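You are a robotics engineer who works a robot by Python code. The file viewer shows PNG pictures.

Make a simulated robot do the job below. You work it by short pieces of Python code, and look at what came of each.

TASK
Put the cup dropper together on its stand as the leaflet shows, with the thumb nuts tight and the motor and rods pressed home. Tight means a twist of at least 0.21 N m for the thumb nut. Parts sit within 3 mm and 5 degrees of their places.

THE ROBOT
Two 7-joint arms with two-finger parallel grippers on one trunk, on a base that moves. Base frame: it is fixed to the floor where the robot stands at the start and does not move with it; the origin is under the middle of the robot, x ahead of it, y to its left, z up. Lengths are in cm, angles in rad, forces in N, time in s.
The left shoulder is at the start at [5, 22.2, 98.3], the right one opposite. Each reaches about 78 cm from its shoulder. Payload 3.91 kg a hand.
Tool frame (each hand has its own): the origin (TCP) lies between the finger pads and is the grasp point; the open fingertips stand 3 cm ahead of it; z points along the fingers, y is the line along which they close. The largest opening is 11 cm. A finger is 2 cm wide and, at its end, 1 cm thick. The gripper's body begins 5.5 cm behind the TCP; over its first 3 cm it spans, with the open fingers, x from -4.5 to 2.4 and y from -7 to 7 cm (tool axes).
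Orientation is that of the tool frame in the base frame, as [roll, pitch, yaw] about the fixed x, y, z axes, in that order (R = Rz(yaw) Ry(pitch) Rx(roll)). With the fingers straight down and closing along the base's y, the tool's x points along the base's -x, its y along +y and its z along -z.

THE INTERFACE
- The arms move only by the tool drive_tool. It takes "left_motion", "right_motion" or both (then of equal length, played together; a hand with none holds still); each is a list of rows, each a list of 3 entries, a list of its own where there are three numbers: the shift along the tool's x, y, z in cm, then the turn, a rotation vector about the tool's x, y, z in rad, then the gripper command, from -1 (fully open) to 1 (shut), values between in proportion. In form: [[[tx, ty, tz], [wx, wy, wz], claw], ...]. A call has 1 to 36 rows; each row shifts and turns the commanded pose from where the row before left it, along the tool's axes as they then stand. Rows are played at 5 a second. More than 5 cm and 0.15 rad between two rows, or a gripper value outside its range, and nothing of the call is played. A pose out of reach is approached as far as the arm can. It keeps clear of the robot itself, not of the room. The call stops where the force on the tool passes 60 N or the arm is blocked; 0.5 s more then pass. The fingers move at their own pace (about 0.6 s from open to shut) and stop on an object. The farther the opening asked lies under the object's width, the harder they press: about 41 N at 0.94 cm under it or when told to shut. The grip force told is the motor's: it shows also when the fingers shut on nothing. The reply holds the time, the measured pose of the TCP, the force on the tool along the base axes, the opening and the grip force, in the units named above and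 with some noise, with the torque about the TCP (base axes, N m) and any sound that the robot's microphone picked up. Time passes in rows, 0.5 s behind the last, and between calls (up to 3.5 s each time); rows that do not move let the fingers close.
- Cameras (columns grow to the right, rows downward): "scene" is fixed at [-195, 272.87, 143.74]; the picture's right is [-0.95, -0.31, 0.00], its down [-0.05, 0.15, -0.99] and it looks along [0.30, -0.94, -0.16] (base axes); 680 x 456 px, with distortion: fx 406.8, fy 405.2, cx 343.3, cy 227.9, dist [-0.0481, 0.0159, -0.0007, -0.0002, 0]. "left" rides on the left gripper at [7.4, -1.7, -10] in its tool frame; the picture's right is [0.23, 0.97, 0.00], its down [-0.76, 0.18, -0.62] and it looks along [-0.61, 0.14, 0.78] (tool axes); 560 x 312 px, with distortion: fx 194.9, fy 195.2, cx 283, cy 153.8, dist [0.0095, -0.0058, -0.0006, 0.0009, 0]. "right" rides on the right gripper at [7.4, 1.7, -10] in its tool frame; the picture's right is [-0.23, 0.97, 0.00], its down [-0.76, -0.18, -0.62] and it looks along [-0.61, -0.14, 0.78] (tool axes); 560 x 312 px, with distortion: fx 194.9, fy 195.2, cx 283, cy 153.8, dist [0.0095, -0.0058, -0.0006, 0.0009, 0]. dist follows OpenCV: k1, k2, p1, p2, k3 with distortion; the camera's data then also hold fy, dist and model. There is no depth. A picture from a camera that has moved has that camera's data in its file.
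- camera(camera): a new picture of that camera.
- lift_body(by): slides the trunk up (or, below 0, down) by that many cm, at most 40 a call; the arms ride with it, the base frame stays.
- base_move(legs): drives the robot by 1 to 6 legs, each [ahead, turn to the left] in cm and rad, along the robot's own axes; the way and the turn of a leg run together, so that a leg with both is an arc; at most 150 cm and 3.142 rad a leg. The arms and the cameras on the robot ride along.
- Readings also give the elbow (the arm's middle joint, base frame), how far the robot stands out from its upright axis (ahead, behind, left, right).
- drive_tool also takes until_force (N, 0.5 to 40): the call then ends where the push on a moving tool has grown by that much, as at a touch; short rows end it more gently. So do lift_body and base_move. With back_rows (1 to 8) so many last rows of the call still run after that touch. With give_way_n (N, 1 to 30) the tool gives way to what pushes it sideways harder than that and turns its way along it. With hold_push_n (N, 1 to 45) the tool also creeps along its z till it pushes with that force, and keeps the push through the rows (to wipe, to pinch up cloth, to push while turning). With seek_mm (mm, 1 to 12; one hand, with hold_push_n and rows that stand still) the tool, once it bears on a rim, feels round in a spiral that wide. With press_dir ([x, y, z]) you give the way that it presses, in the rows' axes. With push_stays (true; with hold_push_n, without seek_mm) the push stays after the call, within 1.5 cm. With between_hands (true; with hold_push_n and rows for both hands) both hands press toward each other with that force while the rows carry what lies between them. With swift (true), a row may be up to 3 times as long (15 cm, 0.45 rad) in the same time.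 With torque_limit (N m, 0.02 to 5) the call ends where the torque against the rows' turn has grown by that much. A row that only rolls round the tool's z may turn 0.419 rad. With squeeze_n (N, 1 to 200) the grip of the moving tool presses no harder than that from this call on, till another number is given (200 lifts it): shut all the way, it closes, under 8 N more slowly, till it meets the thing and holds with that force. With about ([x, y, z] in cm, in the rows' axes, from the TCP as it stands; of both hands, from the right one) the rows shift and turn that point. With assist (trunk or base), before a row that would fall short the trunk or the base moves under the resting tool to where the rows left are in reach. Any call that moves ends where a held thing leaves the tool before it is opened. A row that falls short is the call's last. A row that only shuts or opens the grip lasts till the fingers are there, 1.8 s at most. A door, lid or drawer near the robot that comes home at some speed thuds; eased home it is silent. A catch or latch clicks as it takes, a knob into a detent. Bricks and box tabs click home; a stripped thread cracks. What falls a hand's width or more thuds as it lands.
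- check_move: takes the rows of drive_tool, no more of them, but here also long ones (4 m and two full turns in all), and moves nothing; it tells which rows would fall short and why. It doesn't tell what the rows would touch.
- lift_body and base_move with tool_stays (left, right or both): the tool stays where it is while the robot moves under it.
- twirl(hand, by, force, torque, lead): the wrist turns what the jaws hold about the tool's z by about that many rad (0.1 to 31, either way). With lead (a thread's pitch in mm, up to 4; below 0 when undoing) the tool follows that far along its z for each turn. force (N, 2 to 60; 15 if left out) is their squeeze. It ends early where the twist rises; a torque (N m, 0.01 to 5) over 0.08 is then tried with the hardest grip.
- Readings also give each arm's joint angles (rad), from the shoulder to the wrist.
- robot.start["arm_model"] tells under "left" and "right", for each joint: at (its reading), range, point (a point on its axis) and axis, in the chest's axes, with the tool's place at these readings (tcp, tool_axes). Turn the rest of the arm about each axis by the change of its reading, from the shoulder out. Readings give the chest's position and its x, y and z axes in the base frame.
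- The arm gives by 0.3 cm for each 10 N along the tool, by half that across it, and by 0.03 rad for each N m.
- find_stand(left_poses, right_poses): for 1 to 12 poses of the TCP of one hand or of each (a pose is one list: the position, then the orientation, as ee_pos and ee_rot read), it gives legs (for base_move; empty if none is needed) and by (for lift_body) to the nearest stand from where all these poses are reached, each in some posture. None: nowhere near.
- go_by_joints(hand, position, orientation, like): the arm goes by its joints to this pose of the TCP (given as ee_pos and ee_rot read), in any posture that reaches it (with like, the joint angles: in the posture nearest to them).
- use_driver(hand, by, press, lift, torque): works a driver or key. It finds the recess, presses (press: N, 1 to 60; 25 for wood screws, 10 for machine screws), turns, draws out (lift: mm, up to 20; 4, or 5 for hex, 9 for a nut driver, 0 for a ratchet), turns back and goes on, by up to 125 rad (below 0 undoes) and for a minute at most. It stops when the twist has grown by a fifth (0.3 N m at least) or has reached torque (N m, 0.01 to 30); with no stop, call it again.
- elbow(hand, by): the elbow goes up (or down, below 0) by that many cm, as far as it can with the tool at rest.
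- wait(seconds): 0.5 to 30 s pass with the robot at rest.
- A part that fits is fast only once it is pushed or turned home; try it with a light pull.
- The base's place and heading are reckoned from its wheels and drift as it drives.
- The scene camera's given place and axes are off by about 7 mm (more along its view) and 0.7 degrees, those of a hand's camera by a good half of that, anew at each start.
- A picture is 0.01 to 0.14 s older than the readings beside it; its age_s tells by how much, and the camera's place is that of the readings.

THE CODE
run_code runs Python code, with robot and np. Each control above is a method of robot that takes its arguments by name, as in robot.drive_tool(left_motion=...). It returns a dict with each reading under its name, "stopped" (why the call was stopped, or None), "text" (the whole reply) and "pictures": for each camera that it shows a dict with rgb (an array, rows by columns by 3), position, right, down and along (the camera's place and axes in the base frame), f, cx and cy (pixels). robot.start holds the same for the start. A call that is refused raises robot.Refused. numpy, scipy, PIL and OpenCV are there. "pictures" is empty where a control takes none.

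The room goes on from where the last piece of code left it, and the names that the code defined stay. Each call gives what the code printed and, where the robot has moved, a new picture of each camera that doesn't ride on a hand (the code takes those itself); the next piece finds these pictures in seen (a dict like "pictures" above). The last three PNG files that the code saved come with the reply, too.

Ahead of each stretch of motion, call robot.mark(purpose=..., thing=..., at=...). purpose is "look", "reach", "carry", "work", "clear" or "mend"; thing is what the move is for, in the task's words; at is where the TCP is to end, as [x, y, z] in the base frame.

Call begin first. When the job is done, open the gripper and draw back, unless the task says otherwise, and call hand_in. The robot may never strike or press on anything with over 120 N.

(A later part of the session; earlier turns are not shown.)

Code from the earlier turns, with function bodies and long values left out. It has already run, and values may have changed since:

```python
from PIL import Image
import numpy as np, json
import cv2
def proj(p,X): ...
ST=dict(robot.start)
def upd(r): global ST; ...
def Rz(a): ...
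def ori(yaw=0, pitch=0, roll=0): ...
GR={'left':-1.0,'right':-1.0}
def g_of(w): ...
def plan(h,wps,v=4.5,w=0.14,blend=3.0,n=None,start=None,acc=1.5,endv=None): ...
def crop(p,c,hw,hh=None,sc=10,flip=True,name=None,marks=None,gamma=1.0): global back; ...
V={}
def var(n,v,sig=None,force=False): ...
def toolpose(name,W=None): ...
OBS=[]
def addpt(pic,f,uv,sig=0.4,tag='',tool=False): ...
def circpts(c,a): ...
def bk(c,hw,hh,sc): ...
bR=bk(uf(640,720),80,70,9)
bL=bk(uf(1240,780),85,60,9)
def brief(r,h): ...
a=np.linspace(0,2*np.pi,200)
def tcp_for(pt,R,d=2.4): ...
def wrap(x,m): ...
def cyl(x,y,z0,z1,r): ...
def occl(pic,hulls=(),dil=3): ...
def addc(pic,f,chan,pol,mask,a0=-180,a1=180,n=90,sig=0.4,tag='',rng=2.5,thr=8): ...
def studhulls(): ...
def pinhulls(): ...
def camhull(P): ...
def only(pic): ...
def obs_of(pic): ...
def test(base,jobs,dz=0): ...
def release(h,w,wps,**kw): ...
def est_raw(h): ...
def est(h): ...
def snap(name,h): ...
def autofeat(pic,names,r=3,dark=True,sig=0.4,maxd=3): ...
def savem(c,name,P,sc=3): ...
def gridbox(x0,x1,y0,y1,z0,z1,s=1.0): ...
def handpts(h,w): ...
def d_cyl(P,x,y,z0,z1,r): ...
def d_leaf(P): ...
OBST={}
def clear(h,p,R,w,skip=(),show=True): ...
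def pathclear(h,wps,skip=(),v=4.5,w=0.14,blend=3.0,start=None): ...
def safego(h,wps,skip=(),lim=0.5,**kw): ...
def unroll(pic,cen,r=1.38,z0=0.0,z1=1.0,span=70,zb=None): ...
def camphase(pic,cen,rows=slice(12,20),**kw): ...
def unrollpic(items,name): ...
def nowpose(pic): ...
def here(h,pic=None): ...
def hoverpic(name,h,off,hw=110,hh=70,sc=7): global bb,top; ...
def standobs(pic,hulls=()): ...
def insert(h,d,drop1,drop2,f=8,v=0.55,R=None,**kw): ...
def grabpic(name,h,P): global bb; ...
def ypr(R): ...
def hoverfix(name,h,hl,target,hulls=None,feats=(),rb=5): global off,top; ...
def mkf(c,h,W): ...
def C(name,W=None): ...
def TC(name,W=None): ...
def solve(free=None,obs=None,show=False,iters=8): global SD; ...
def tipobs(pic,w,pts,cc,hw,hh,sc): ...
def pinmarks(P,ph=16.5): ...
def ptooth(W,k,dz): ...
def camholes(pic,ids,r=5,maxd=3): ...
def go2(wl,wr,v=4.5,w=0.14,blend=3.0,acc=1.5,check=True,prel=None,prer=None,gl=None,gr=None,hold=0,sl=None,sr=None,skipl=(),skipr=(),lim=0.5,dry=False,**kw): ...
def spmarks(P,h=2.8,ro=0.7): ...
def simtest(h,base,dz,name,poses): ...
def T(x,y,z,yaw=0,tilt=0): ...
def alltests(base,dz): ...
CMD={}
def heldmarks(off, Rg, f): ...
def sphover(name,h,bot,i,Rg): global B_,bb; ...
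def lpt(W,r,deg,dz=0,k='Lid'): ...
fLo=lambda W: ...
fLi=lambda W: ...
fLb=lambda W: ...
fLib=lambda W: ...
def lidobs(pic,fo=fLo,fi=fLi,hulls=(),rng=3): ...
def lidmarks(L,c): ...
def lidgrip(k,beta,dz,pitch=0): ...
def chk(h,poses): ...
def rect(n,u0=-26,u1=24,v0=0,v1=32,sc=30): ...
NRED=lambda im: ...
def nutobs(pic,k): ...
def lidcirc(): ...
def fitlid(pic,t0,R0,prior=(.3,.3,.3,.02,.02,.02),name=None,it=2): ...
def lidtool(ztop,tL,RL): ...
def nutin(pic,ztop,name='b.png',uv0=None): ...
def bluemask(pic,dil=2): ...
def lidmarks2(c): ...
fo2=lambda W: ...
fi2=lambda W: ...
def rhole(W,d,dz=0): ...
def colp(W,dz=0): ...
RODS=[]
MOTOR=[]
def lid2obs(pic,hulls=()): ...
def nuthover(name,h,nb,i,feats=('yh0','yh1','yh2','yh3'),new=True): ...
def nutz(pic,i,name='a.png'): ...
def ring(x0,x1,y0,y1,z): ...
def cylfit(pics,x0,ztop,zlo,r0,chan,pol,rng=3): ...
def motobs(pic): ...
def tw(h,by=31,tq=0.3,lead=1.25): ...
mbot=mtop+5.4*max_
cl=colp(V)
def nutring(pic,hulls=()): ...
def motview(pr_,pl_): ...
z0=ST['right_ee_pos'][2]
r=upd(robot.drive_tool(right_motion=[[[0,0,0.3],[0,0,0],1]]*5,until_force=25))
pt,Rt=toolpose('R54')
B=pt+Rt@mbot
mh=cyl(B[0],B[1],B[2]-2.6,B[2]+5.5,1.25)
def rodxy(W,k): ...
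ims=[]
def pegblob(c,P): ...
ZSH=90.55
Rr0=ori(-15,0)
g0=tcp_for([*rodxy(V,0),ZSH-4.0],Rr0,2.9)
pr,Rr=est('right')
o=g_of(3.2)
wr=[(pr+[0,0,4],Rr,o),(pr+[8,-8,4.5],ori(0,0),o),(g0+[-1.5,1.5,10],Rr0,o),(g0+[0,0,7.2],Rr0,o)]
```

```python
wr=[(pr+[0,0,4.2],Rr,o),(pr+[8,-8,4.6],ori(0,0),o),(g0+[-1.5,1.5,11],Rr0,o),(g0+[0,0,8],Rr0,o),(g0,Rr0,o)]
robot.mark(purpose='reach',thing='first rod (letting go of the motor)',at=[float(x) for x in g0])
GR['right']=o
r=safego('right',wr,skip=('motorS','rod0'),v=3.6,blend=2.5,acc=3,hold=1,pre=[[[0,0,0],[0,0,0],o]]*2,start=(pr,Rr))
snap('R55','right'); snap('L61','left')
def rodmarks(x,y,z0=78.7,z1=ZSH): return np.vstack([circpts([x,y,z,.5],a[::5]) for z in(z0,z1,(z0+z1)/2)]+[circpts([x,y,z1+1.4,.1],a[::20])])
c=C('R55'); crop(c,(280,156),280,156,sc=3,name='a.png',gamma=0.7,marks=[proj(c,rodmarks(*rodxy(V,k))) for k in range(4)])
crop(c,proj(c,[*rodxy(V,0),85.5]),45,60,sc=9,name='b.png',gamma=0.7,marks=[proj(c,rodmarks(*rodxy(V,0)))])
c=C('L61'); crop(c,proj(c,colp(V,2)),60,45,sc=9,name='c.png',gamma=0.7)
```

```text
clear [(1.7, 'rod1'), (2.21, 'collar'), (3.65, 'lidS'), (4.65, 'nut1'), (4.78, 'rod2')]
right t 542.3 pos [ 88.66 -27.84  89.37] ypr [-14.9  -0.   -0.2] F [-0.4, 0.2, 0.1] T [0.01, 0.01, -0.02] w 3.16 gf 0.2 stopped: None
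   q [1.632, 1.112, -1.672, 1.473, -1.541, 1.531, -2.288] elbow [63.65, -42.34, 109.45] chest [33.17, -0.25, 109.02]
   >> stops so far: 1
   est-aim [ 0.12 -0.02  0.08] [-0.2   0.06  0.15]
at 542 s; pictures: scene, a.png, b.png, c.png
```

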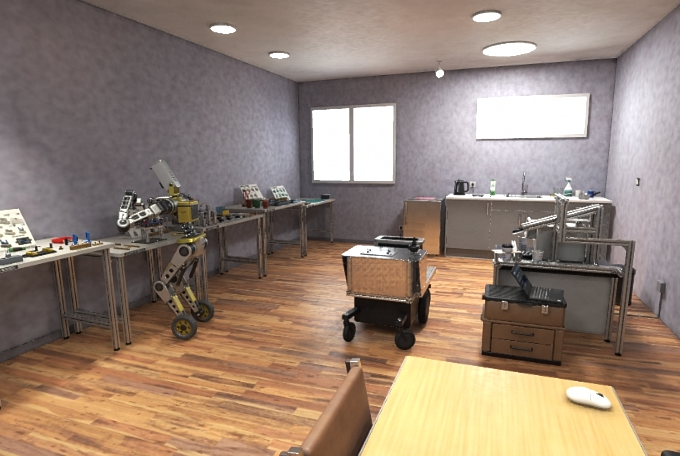

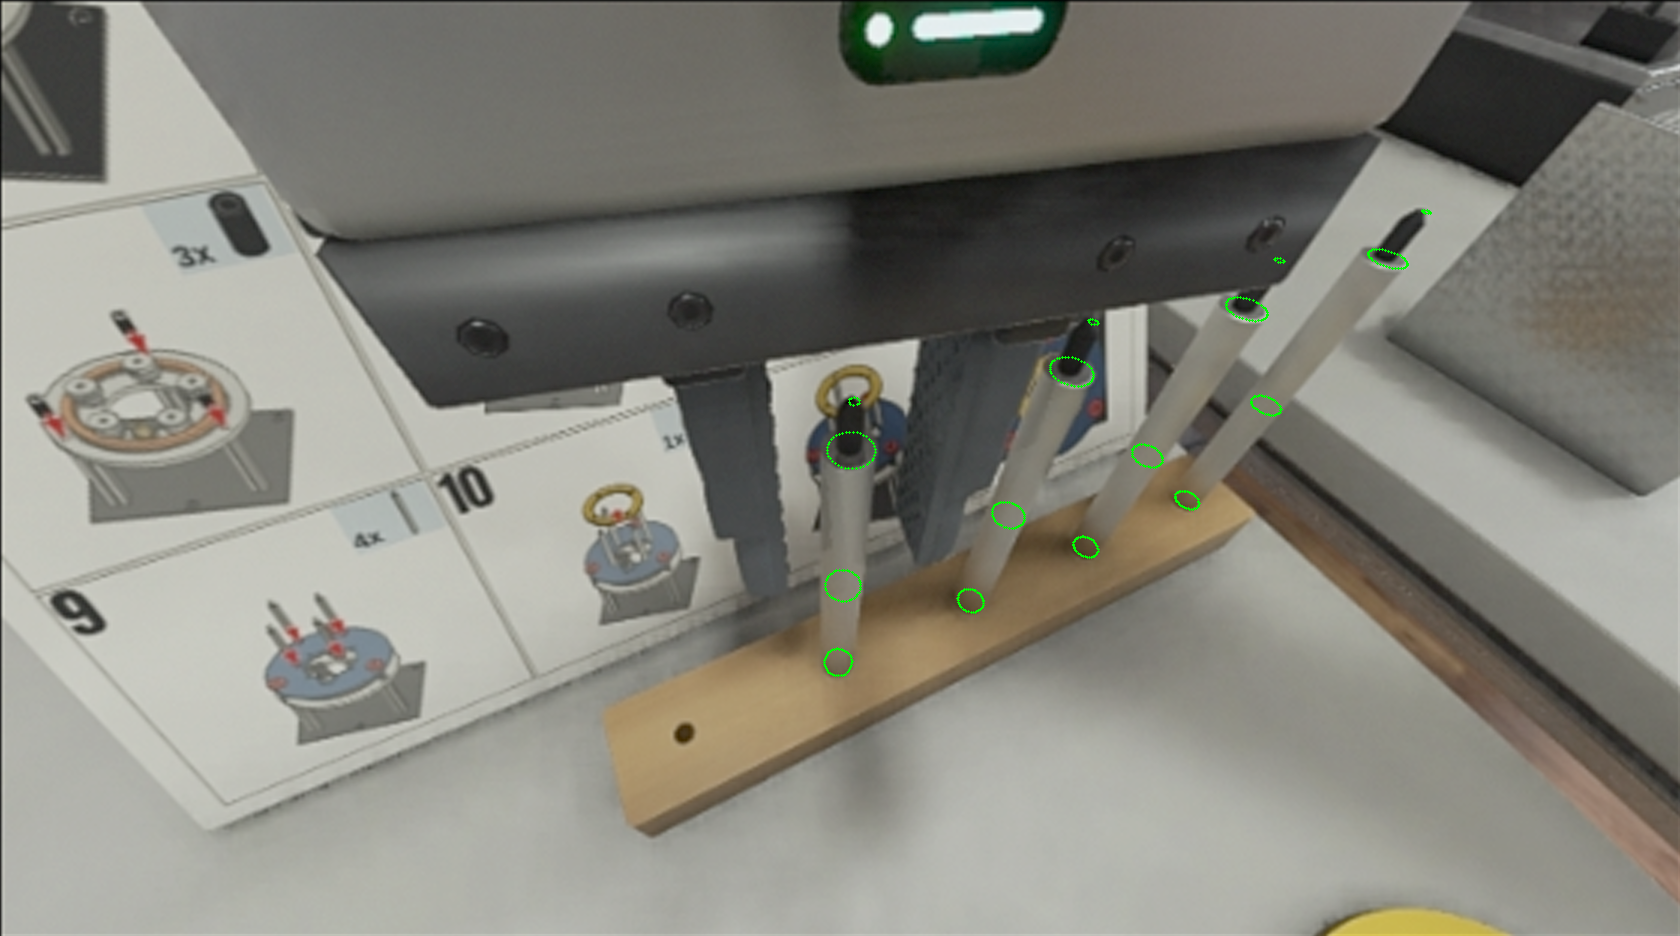

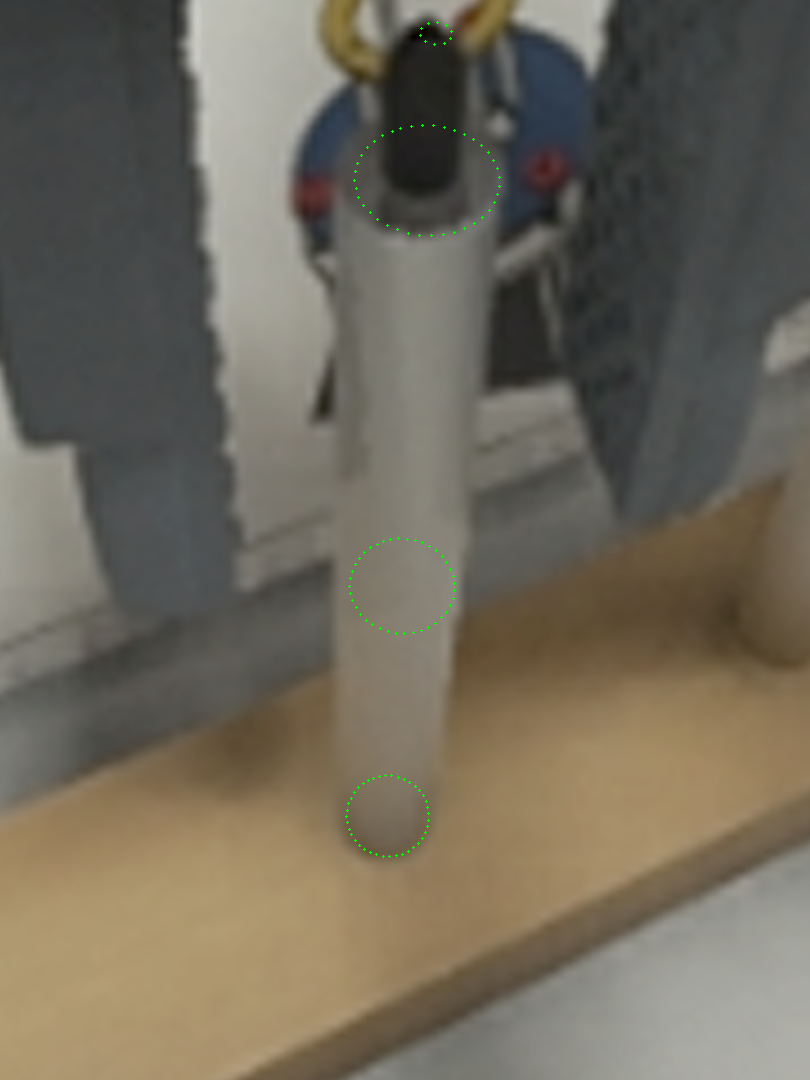

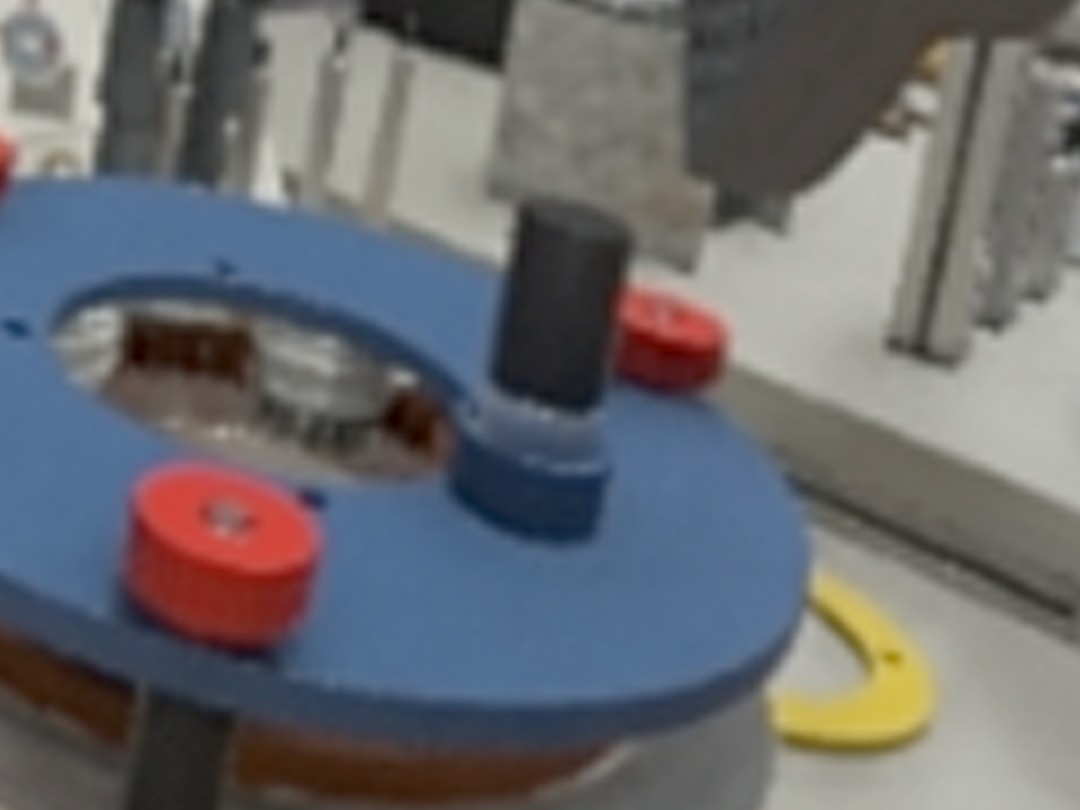

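```python
def rodcarry(k,pic,dd,yaw=10,hov=1.7,corr=(0,0),mid=None,dry=False):
    global rtop,rbot,Rpl
    pt,Rt=toolpose(pic); pr,Rr=est('right'); xy=rodxy(V,k); cv=np.array([corr[0],corr[1],0])
    rtop=Rt.T@(np.array([*xy,ZSH])-pt-cv); rbot=Rt.T@(np.array([*xy,78.7])-pt-cv); dy=(rtop[1]*0.8+rbot[1]*0.2)+0.03; print('rod in hand',np.round(rtop,2),np.round(rbot,2)); rtop[1]=rbot[1]=-0.03
    Rpl=Rz(yaw-ypr(Rt)[0])@ori(ypr(Rt)[0],ypr(Rt)[1],0); tgt=rhole(V,dd,hov)-Rpl@rbot; p0=pr+cv
    via=tgt+(mid if mid is not None else [3,-5,3.2])
    wr=[(p0+[0,0,4],Rr,1),(np.array([p0[0]-2.5,p0[1]+2.5,tgt[2]+2.5]),Rz(0.25*(yaw-ypr(Rt)[0]))@Rr,1),(via,Rpl,1),(tgt+[0,0,2],Rpl,1),(tgt,Rpl,1)]
    g=GR['right']; GR['right']=1; rows,seq=plan('right',wr,3.8,0.14,2.5,start=(p0,Rr),acc=2.5,n=60); D={}
    for p,R,_ in seq:
        P=np.array([p+R@(rtop+(rbot+[0,0,1.0]-rtop)*t) for t in np.linspace(0,1,14)])
        for n,c_ in OBST.items():
            if n not in('rod%d'%k,'rack'): D[n]=min(D.get(n,99),round(float(d_cyl(P,*c_).min())-(0 if n=='lidS' else 0.6),2))
    print('rod clear',sorted((v,n) for n,v in D.items())[:4])
    pre=[[list(Rr.T@cv),[0,0,0],g_of(2.2)]] if np.abs(cv).max()>0 else []
    pre+=[[[0,0,0],[0,0,0],1]]*2
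    if dry: GR['right']=g; print(pathclear('right',wr,('rod%d'%k,),start=(p0,Rr)),chk('right',[(w[0],w[1]) for w in wr])); return
    assert min(D.values())>0.4
    robot.mark(purpose='carry',thing='rod %d over its hole in the lid'%(k+1),at=[float(x) for x in tgt])
    r=safego('right',wr,skip=('rod%d'%k,),v=3.8,blend=2.5,acc=2.5,hold=1,pre=pre,start=(p0,Rr)); OBST.pop('rod%d'%k); return r
def rodview(nr,nl,dd,new=True):
    if new:
        snap(nr,'right'); snap(nl,'left'); pt,Rt=toolpose(nr); B=pt+Rt@rbot; hh=[cyl(B[0],B[1],B[2]-1,B[2]+13.5,0.7)]
        lid2obs(nr,hh); nutring(nr,hh); autofeat(nr,['yh0','yh1','yh2','yh3'],r=3,maxd=1.5); lid2obs(nl,hh); nutring(nl,hh); solve()
    pt,Rt=toolpose(nr); B=pt+Rt@rbot; T_=pt+Rt@rtop; h=rhole(V,dd); u=(T_-B)/np.linalg.norm(T_-B)
    Mm=np.vstack([circpts([*(B+u*z),.6],a[::4]) for z in(0,2,4,11.85)]); Mp=np.vstack([circpts([*(B-u*0.5),.3],a[::6]),circpts([*(B-u*0.8),.1],a[::12])]); Mh=circpts([*h,.33],a[::6])
    global bR,bL
    c=C(nr); cc=proj(c,B+[0,0,0.3]); crop(c,cc,22,22,sc=22,name='a.png',gamma=0.65,marks=[proj(c,Mm),(proj(c,Mp),(255,0,0)),(proj(c,Mh),(255,255,0))]); bR=bk(cc,22,22,22)
    c=C(nl); cc=proj(c,B+[0,0,0.3]); crop(c,cc,20,20,sc=22,name='b.png',gamma=0.65,marks=[proj(c,Mm),(proj(c,Mp),(255,0,0)),(proj(c,Mh),(255,255,0))]); bL=bk(cc,20,20,22)
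    c=C(nr); crop(c,proj(c,B+u*6),50,60,sc=8,name='c.png',gamma=0.65,marks=[proj(c,Mm)])
    print('need',np.round(h-B,2),'tilt',np.round(np.degrees(u[:2]),2),'pose-cmd',np.round(pt-CMD['right'][0],2) if CMD.get('right') else None,np.round(V['pic_'+nr][:3],2)); return h-B
rodcarry(0,'R55',45,dry=True)
r=rodcarry(0,'R55',45)
d=rodview('R56','L62',45)
```

```text
rod in hand [ 0.12 -0.02 -1.02] [ 0.12  0.03 10.83]
rod clear [(0.71, 'lidS'), (2.07, 'nut0'), (4.58, 'rod1'), (7.67, 'nut1')]
[(1.97, 'rod1'), (5.28, 'rod2'), (8.11, 'leaf'), (8.17, 'rack'), (8.96, 'nut0')] ok
rod in hand [ 0.12 -0.02 -1.02] [ 0.12  0.03 10.83]
rod clear [(0.71, 'lidS'), (2.07, 'nut0'), (4.58, 'rod1'), (7.67, 'nut1')]
clear [(3.32, 'rod1'), (5.27, 'rod2'), (8.26, 'leaf'), (8.39, 'rack'), (8.96, 'nut0')]
right t 546.5 pos [ 73.83  -0.11 105.53] ypr [ 9.7  0.1 -0.2] F [-0.4, -0.2, -0.1] T [0.01, -0.01, -0.02] w 1.06 gf 40.6 stopped: None
   q [2.04, 0.539, -1.623, 1.77, -1.138, 1.677, -1.833] elbow [69.48, -28.39, 121.02] chest [33.12, -0.34, 108.88]
   >> stops so far: 1
   est-aim [ 0.05  0.07 -0.12] [-0.1  -0.05 -0.27]
R56 rim 35 5 315 [0.7 0.2] 
 nut 0 0
   yh0 [ 0.7 -0.1]   yh2 [0.4 0. ]   yh3 [ 0.6 -0.1]
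L62 rim 34 11 315 [ 1.1 -0.6] 
 nut 0 12 nut 1 20 nut 2 20
need [-0.04 -0.02 -1.62] tilt [-0.05  0.12] pose-cmd [ 0.03  0.04 -0.06] [-0.02 -0.03  0.06]
at 547 s; pictures: scene, a.png, b.png, c.png
```

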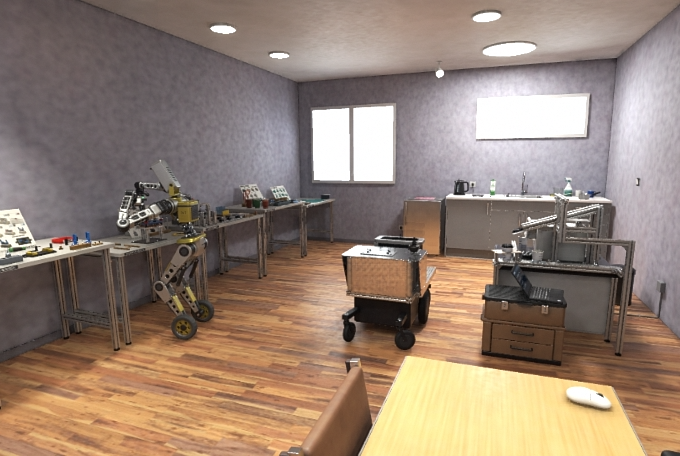

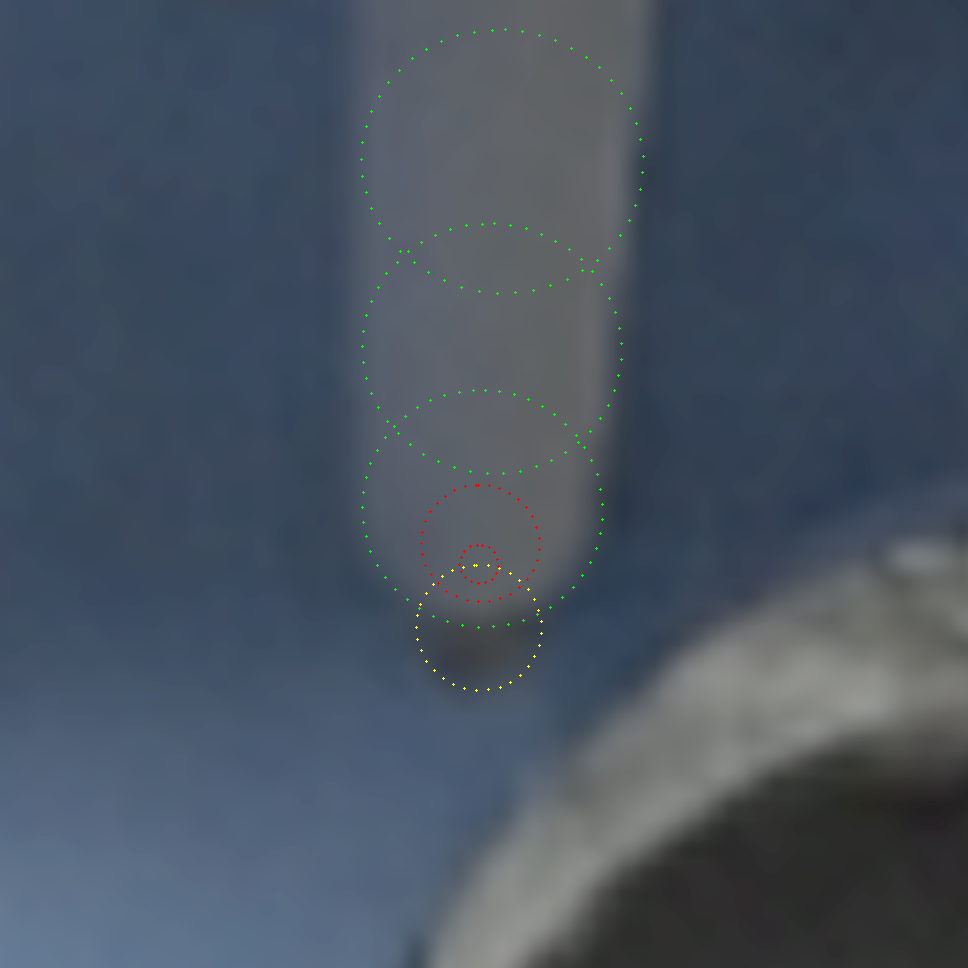

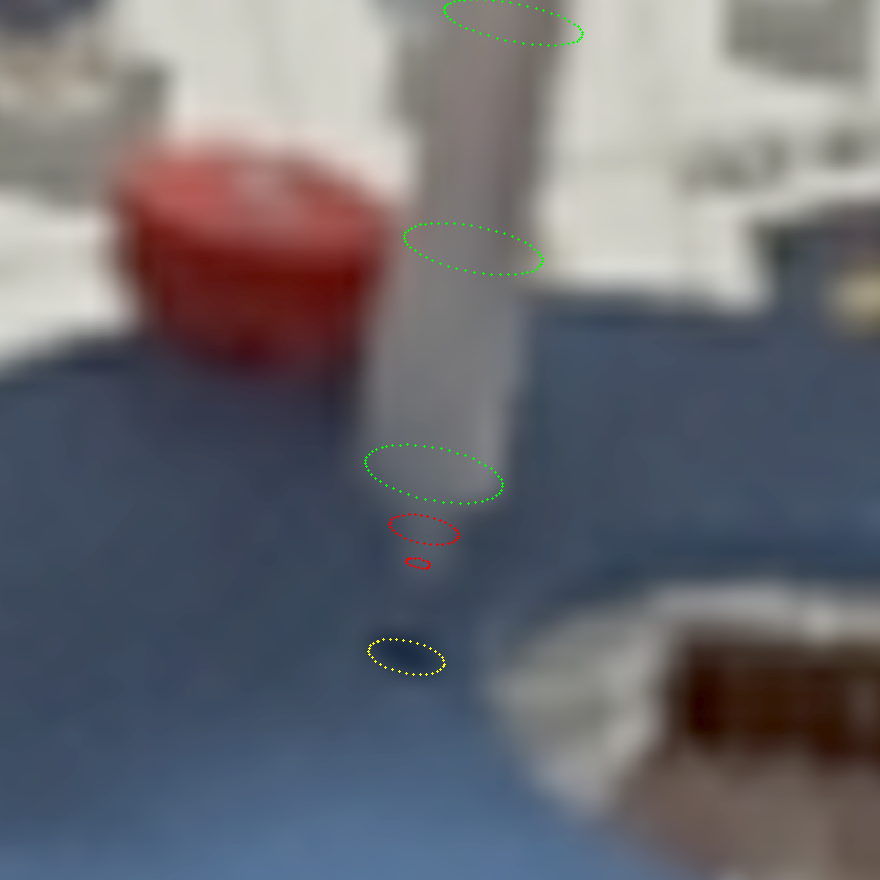

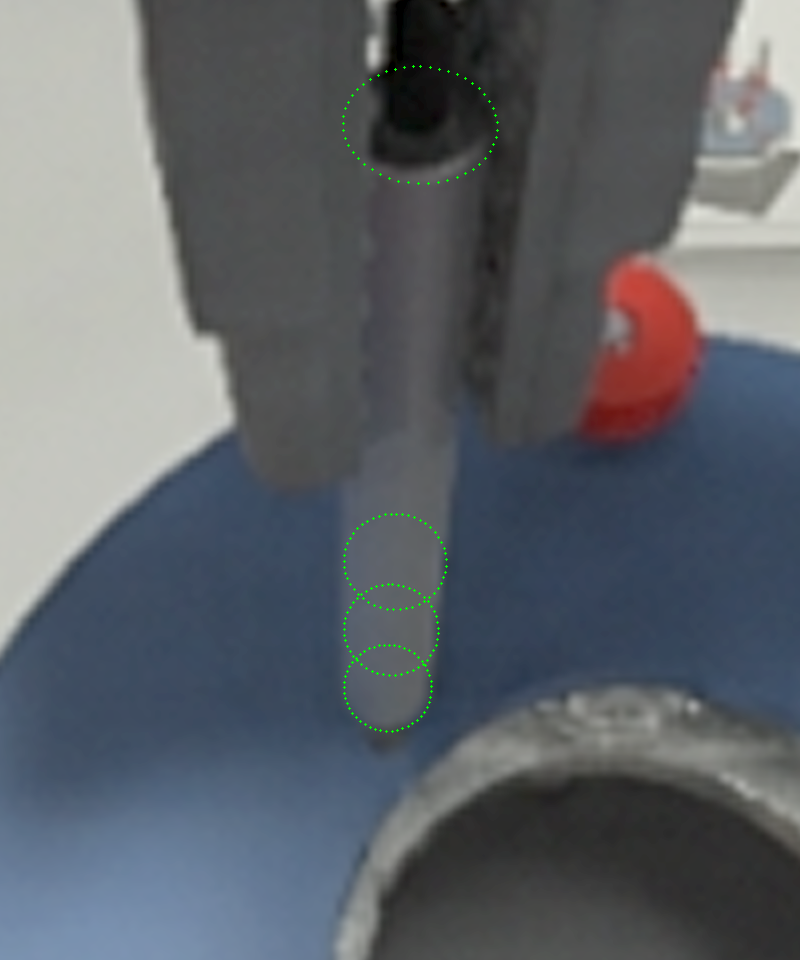

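```python
def rodpush(d,f=15):
    robot.mark(purpose='work',thing='rod: press home in the lid',at=[float(x) for x in est('right')[0]+d])
    return insert('right',d[:2],0.45,-d[2]+0.9,f=f,v=0.4)
r=rodpush(np.array([-0.03,-0.02,d[2]]))
d=rodview('R57','L63',45)
```

```text
right t 548.6 pos [ 7.3610e+01 -3.0000e-02  1.0415e+02] ypr [ 9.5  0.1 -0.1] F [0.5, 0.8, 0.1] T [0.01, -0.03, -0.01] w 1.06 gf 40.9 stopped: stopped in row 7 (right hand): the force on the tool changed by as much as was asked; the commanded pose now lies on the row's line, as far along as the tool got
   q [2.012, 0.55, -1.632, 1.801, -1.168, 1.651, -1.819] elbow [69.61, -28.27, 120.15] chest [33.11, -0.33, 108.86]
   >> heard: snap
   >> stops so far: 1
   >> stopped in row 7 (right hand): the force on the tool changed by as much as was asked; the commanded pose now lies on the row's line, as far along as the tool got
   est-aim [-0.12 -0.03  1.12] [ 0.05 -0.07 -0.05]
R57 rim 37 8 225 [ 0.6 -0.1] 315 [-0.   0.1] 
 nut 0 0
   yh0 [-0.1 -0.4]   yh2 [-0.6 -0.3]   yh3 [-0.2 -0.2]
L63 rim 36 7 315 [ 1.3 -0.5] 
 nut 0 12 nut 1 20 nut 2 17
need [ 0.08  0.01 -0.14] tilt [-0.13  0.02] pose-cmd None [ 0.   -0.03 -0.  ]
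at 549 s; pictures: scene, a.png, b.png, c.png
```

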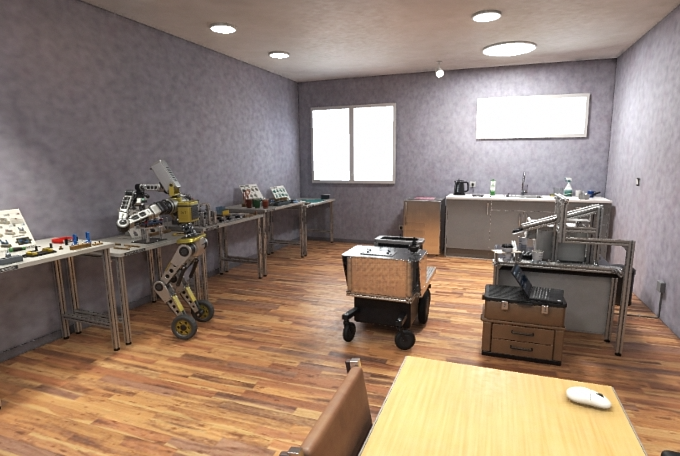

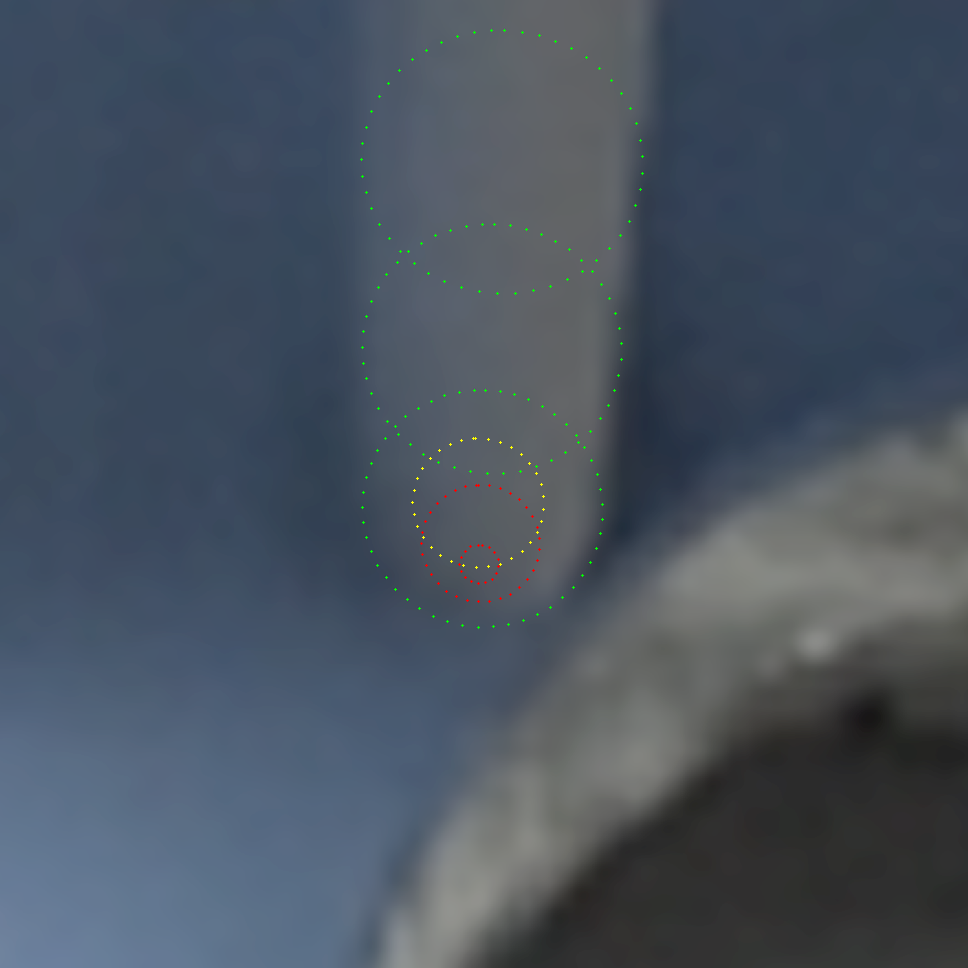

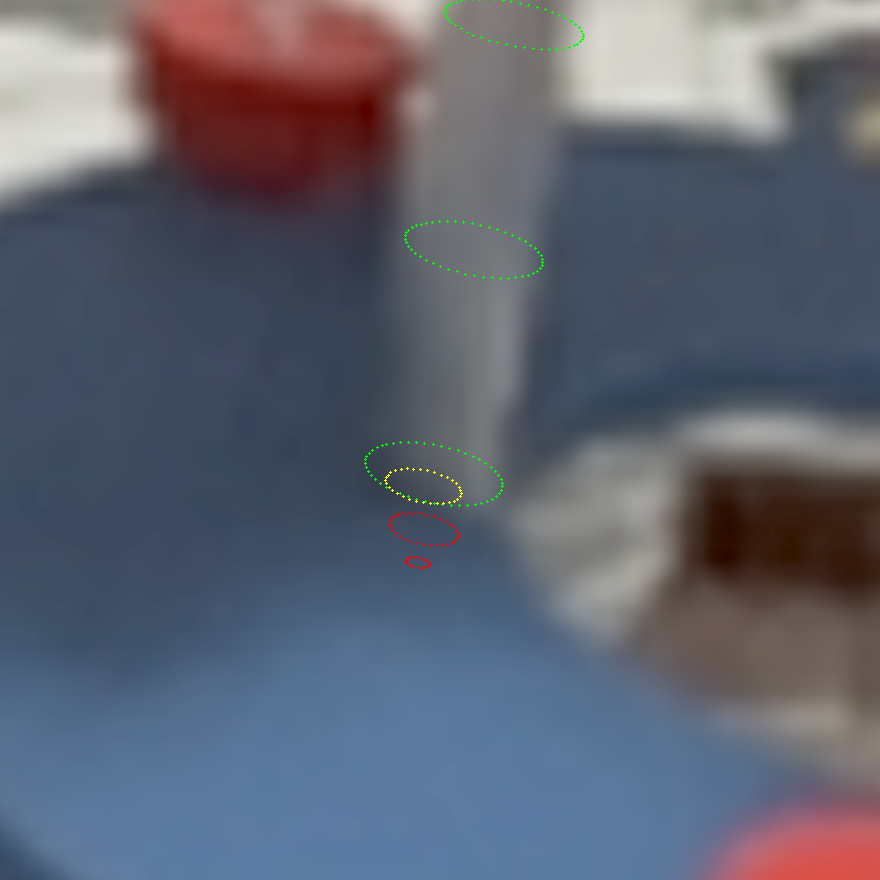

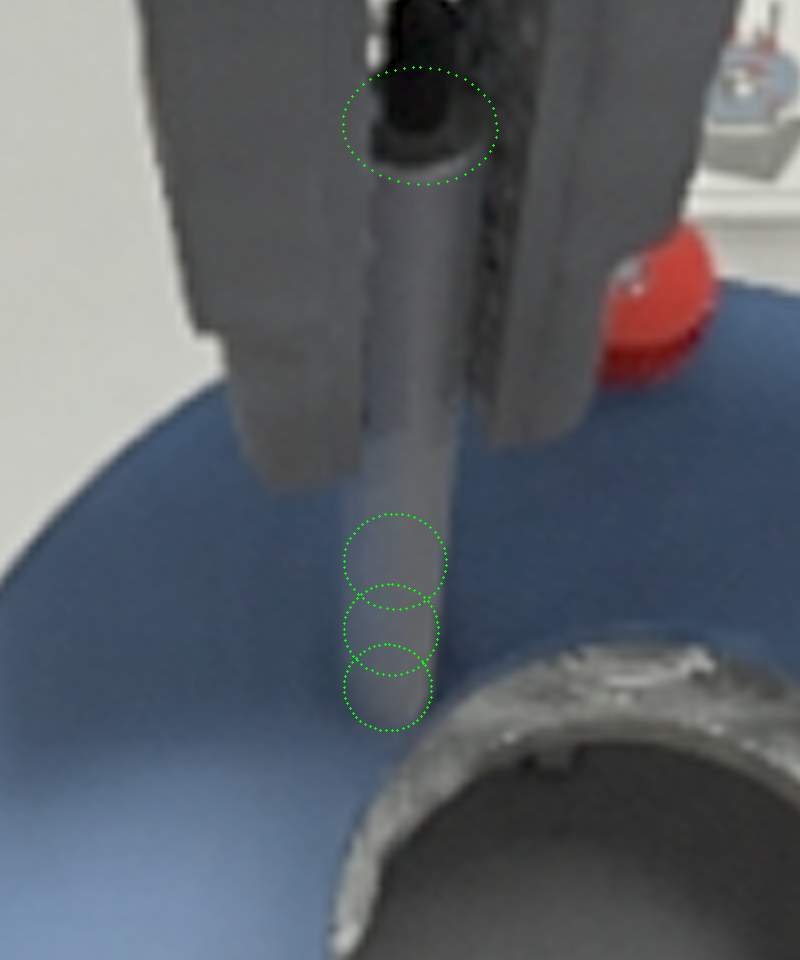

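```python
robot.mark(purpose='work',thing='first rod: press home',at=[float(x) for x in est('right')[0]+[0,0,-0.1]])
z0=ST['right_ee_pos'][2]
r=upd(robot.drive_tool(right_motion=[[[0,0,0.3],[0,0,0],1]]*5,until_force=25)); brief(r,'right'); CMD['right']=None; print('sank',round(z0-ST['right_ee_pos'][2],2))
d=rodview('R58','L64',45)
```

```text
right t 550.2 pos [ 7.3620e+01 -3.0000e-02  1.0413e+02] ypr [ 9.8  0.2 -0. ] F [0.2, -0.5, -0.3] T [0.04, -0.08, -0.01] w 1.06 gf 41.0 stopped: stopped in row 5 (right hand): the force on the tool changed by as much as was asked; the commanded pose now lies on the row's line, as far along as the tool got
   q [2.007, 0.55, -1.625, 1.803, -1.173, 1.655, -1.815] elbow [69.67, -28.44, 119.81] chest [33.11, -0.34, 108.85]
   >> stops so far: 1
   >> stopped in row 5 (right hand): the force on the tool changed by as much as was asked; the commanded pose now lies on the row's line, as far along as the tool got
sank 0.02
R58 rim 36 9 315 [-0. -0.] 
 nut 0 0
   yh0 [ 0.3 -0.2]   yh2 [-0.1 -0.1]   yh3 [ 0.2 -0.1]
L64 rim 35 7 
 nut 0 12 nut 1 20 nut 2 17
need [ 0.03  0.   -0.11] tilt [-0.25  0.01] pose-cmd None [ 0.01 -0.01  0.01]
at 550 s; pictures: scene, a.png, b.png, c.png
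```

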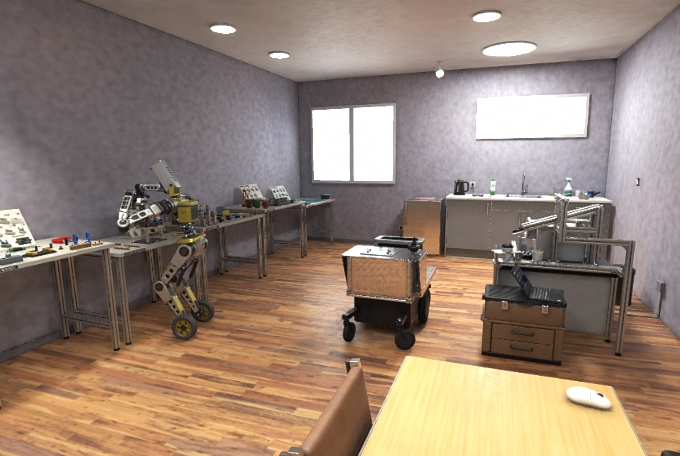

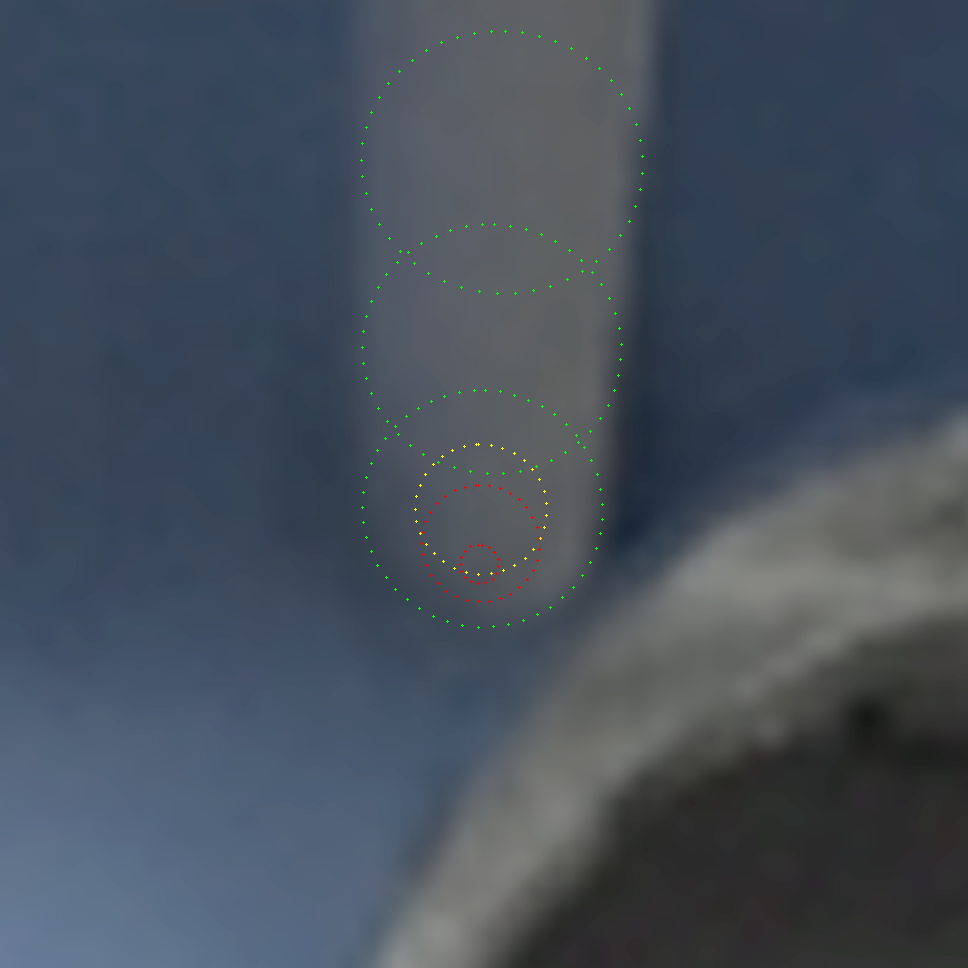

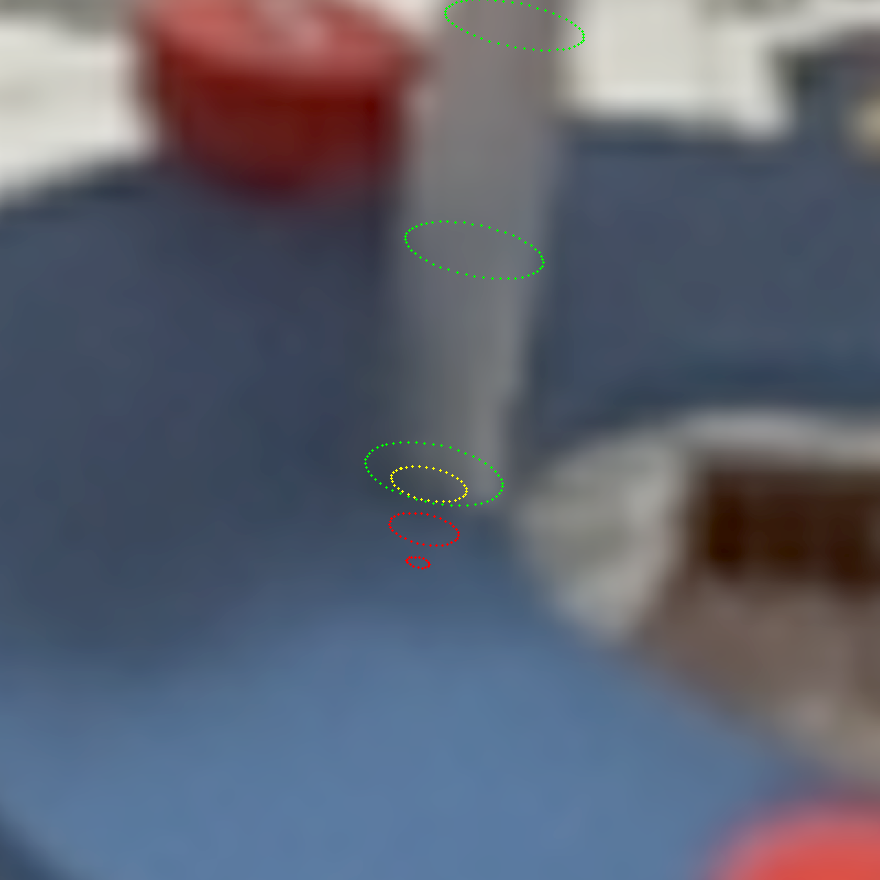

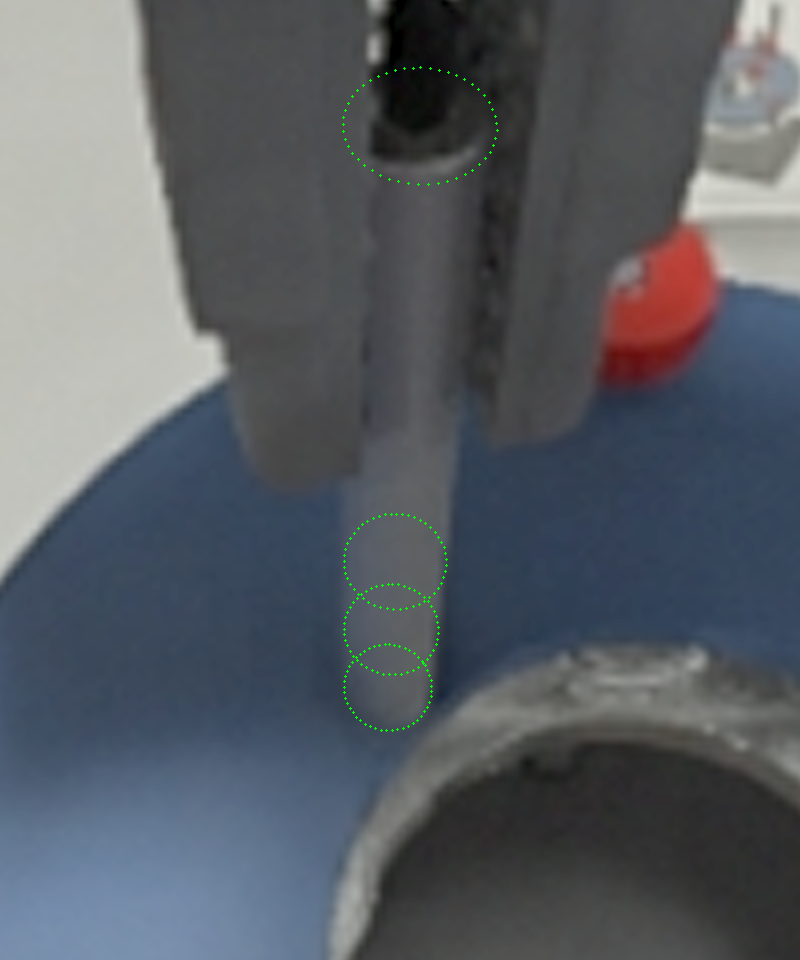

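```python
def rodnext(k,ddone,name,yaw):
    RODS.append(ddone); h=rhole(V,ddone); OBST['rodS%d'%ddone]=(h[0],h[1],93,106.6,0.6)
    Rk=ori(yaw,0); g=tcp_for([*rodxy(V,k),ZSH-4.0],Rk,2.9); pr,Rr=est('right'); o=g_of(3.2)
    wr=[(pr+[0,0,7.2],Rr,o),(np.array([80,-15,pr[2]+7.2]),ori((yaw+10)/2,0),o),(g+[-1.0,2,12],Rk,o),(g+[0,0,8],Rk,o),(g,Rk,o)]
    robot.mark(purpose='reach',thing='rod %d (letting go of the last one)'%(k+1),at=[float(x) for x in g])
    GR['right']=o; print(pathclear('right',wr,(),3.8,0.14,2.5,(pr,Rr)))
    r=safego('right',wr,v=3.8,blend=2.5,acc=3,hold=1,pre=[[[0,0,0],[0,0,0],o]]*2,start=(pr,Rr))
    snap(name,'right'); c=C(name); pt,Rt=toolpose(name); xy=rodxy(V,k)
    crop(c,proj(c,[*xy,85.5]),45,60,sc=9,name='a.png',gamma=0.7,marks=[proj(c,np.vstack([circpts([*xy,z,.6],a[::5]) for z in(78.65,84.6,ZSH)]+[circpts([*xy,ZSH+1.4,.1],a[::20]),circpts([*xy,ZSH,.3],a[::10])]))])
    print('rod in tool',np.round(Rt.T@(np.array([*xy,88])-pt),2))
rodnext(1,45,'R59',-20)
snap('L65','left'); c=C('L65'); crop(c,proj(c,V['Lid2'][:3]+[0,0,5]),75,62,sc=7,name='b.png',gamma=0.7,marks=[proj(c,np.vstack([circpts([*rhole(V,45,z),.6],a[::5]) for z in(0,6,12)]))])
```

```text
[(0.94, 'rodS45'), (1.04, 'rod1'), (1.63, 'rod2'), (4.57, 'rod3'), (7.61, 'leaf')]
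clear [(0.94, 'rodS45'), (1.04, 'rod1'), (1.63, 'rod2'), (4.57, 'rod3'), (7.61, 'leaf')]
right t 555.1 pos [ 88.29 -33.79  89.5 ] ypr [-19.8  -0.1  -0. ] F [-0.1, -0.2, -0.3] T [-0.03, 0.01, -0.03] w 3.17 gf 0.1 stopped: None
   q [1.773, 1.201, -1.866, 1.419, -1.484, 1.477, -2.358] elbow [61.65, -44.08, 110.64] chest [33.09, -0.24, 108.87]
   >> stops so far: 1
   est-aim [ 0.05 -0.14  0.08] [-0.02 -0.03  0.27]
rod in tool [0.1  0.11 1.53]
at 555 s; pictures: scene, a.png, b.png
```

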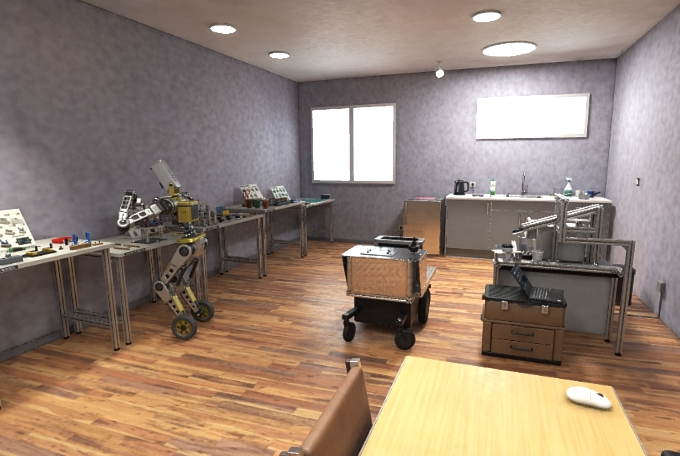

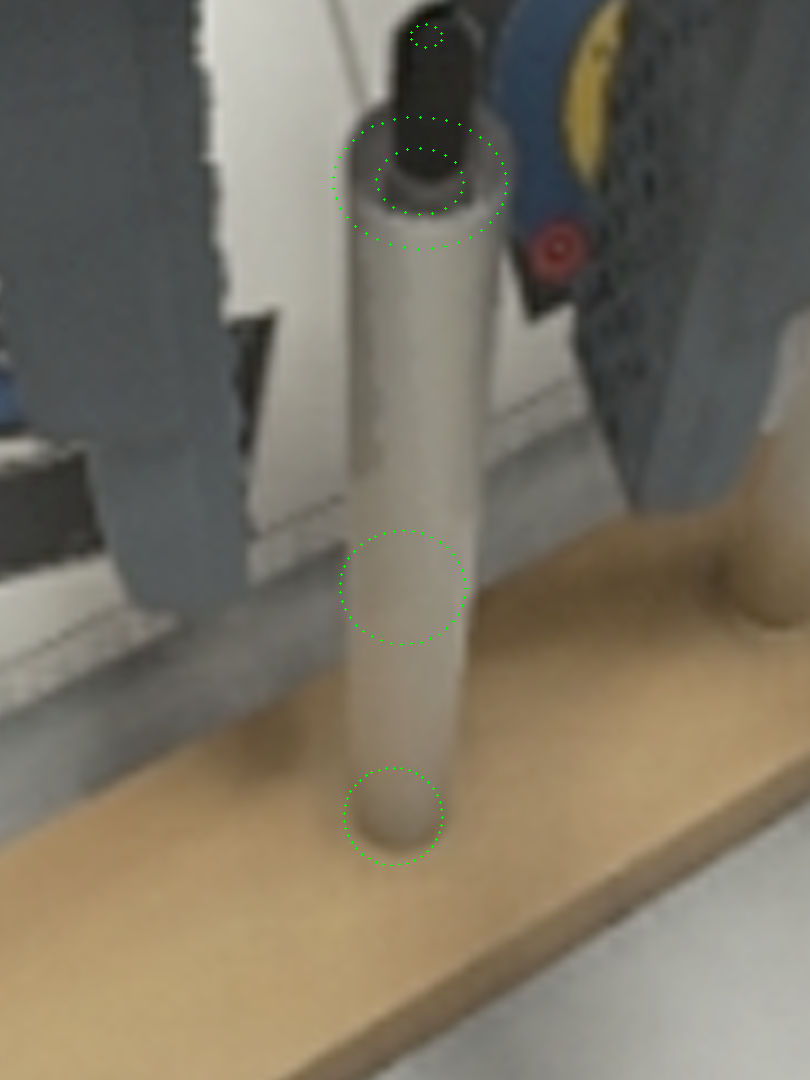

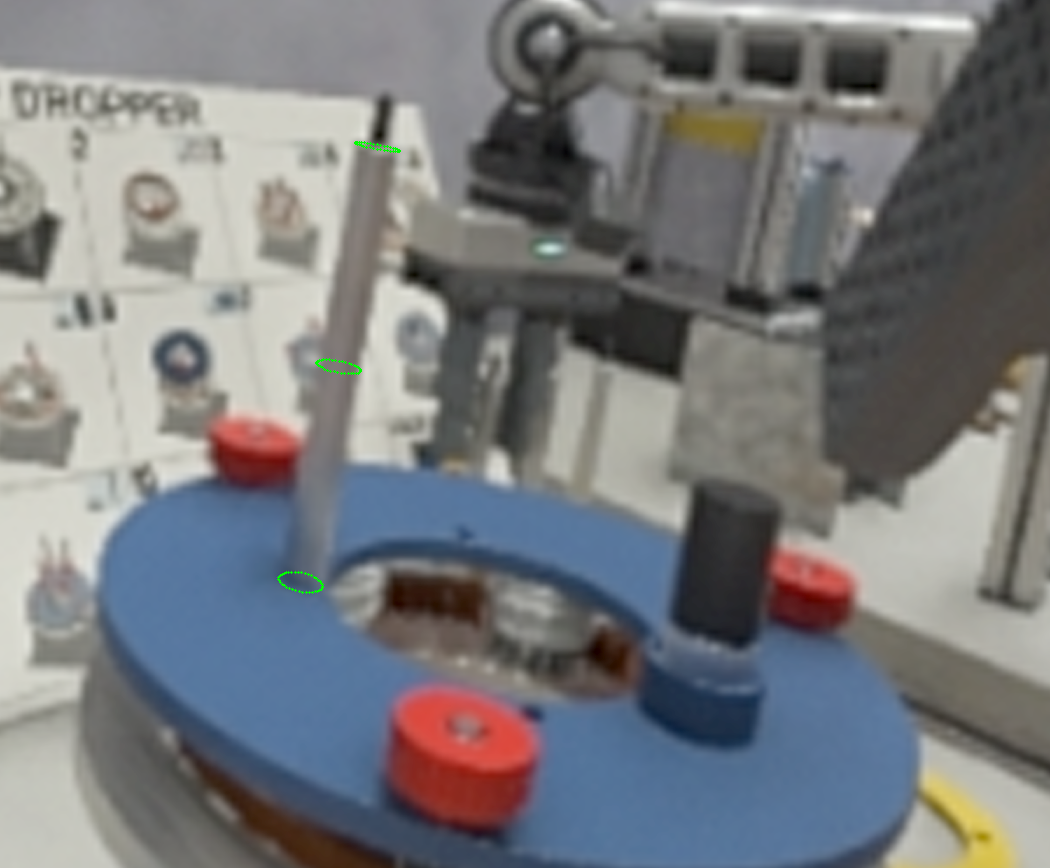

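```python
r=rodcarry(1,'R59',135,hov=1.6)
rtop[0]-=0.04; rbot[0]-=0.04
d=rodview('R60','L66',135)
```

```text
rod in hand [ 0.09  0.11 -1.02] [ 0.1   0.12 10.83]
rod clear [(0.65, 'lidS'), (2.13, 'collar'), (2.2, 'motorS'), (2.69, 'nut1')]
clear [(3.08, 'rod2'), (3.91, 'rodS45'), (4.35, 'motorS'), (5.03, 'rod3'), (7.94, 'leaf')]
right t 559.9 pos [ 66.33   0.65 105.54] ypr [ 9.7 -0.3 -0.3] F [0.0, 0.2, -1.6] T [0.01, 0.0, 0.01] w 1.05 gf 41.3 stopped: None
   q [2.129, 0.522, -1.614, 1.988, -1.03, 1.597, -1.616] elbow [68.46, -28.15, 122.84] chest [33.02, -0.23, 108.88]
   >> stops so far: 1
   est-aim [ 0.04  0.39 -0.01] [-0.27  0.23 -0.19]
R60 rim 46 0 315 [ 0.5 -0.3] 
 nut 0 0 nut 1 20 nut 2 20
   yh0 [ 0.6 -0.3]   yh1 [ 0.6 -0.3]   yh3 [ 0.4 -0.4]
L66 rim 37 5 315 [ 0.8 -0.5] 
 nut 0 20 nut 1 13 nut 2 15
need [-0.06 -0.28 -1.63] tilt [0.22 0.31] pose-cmd [0.07 0.32 0.03] [ 0.02 -0.06  0.04]
at 560 s; pictures: scene, a.png, b.png, c.png
```

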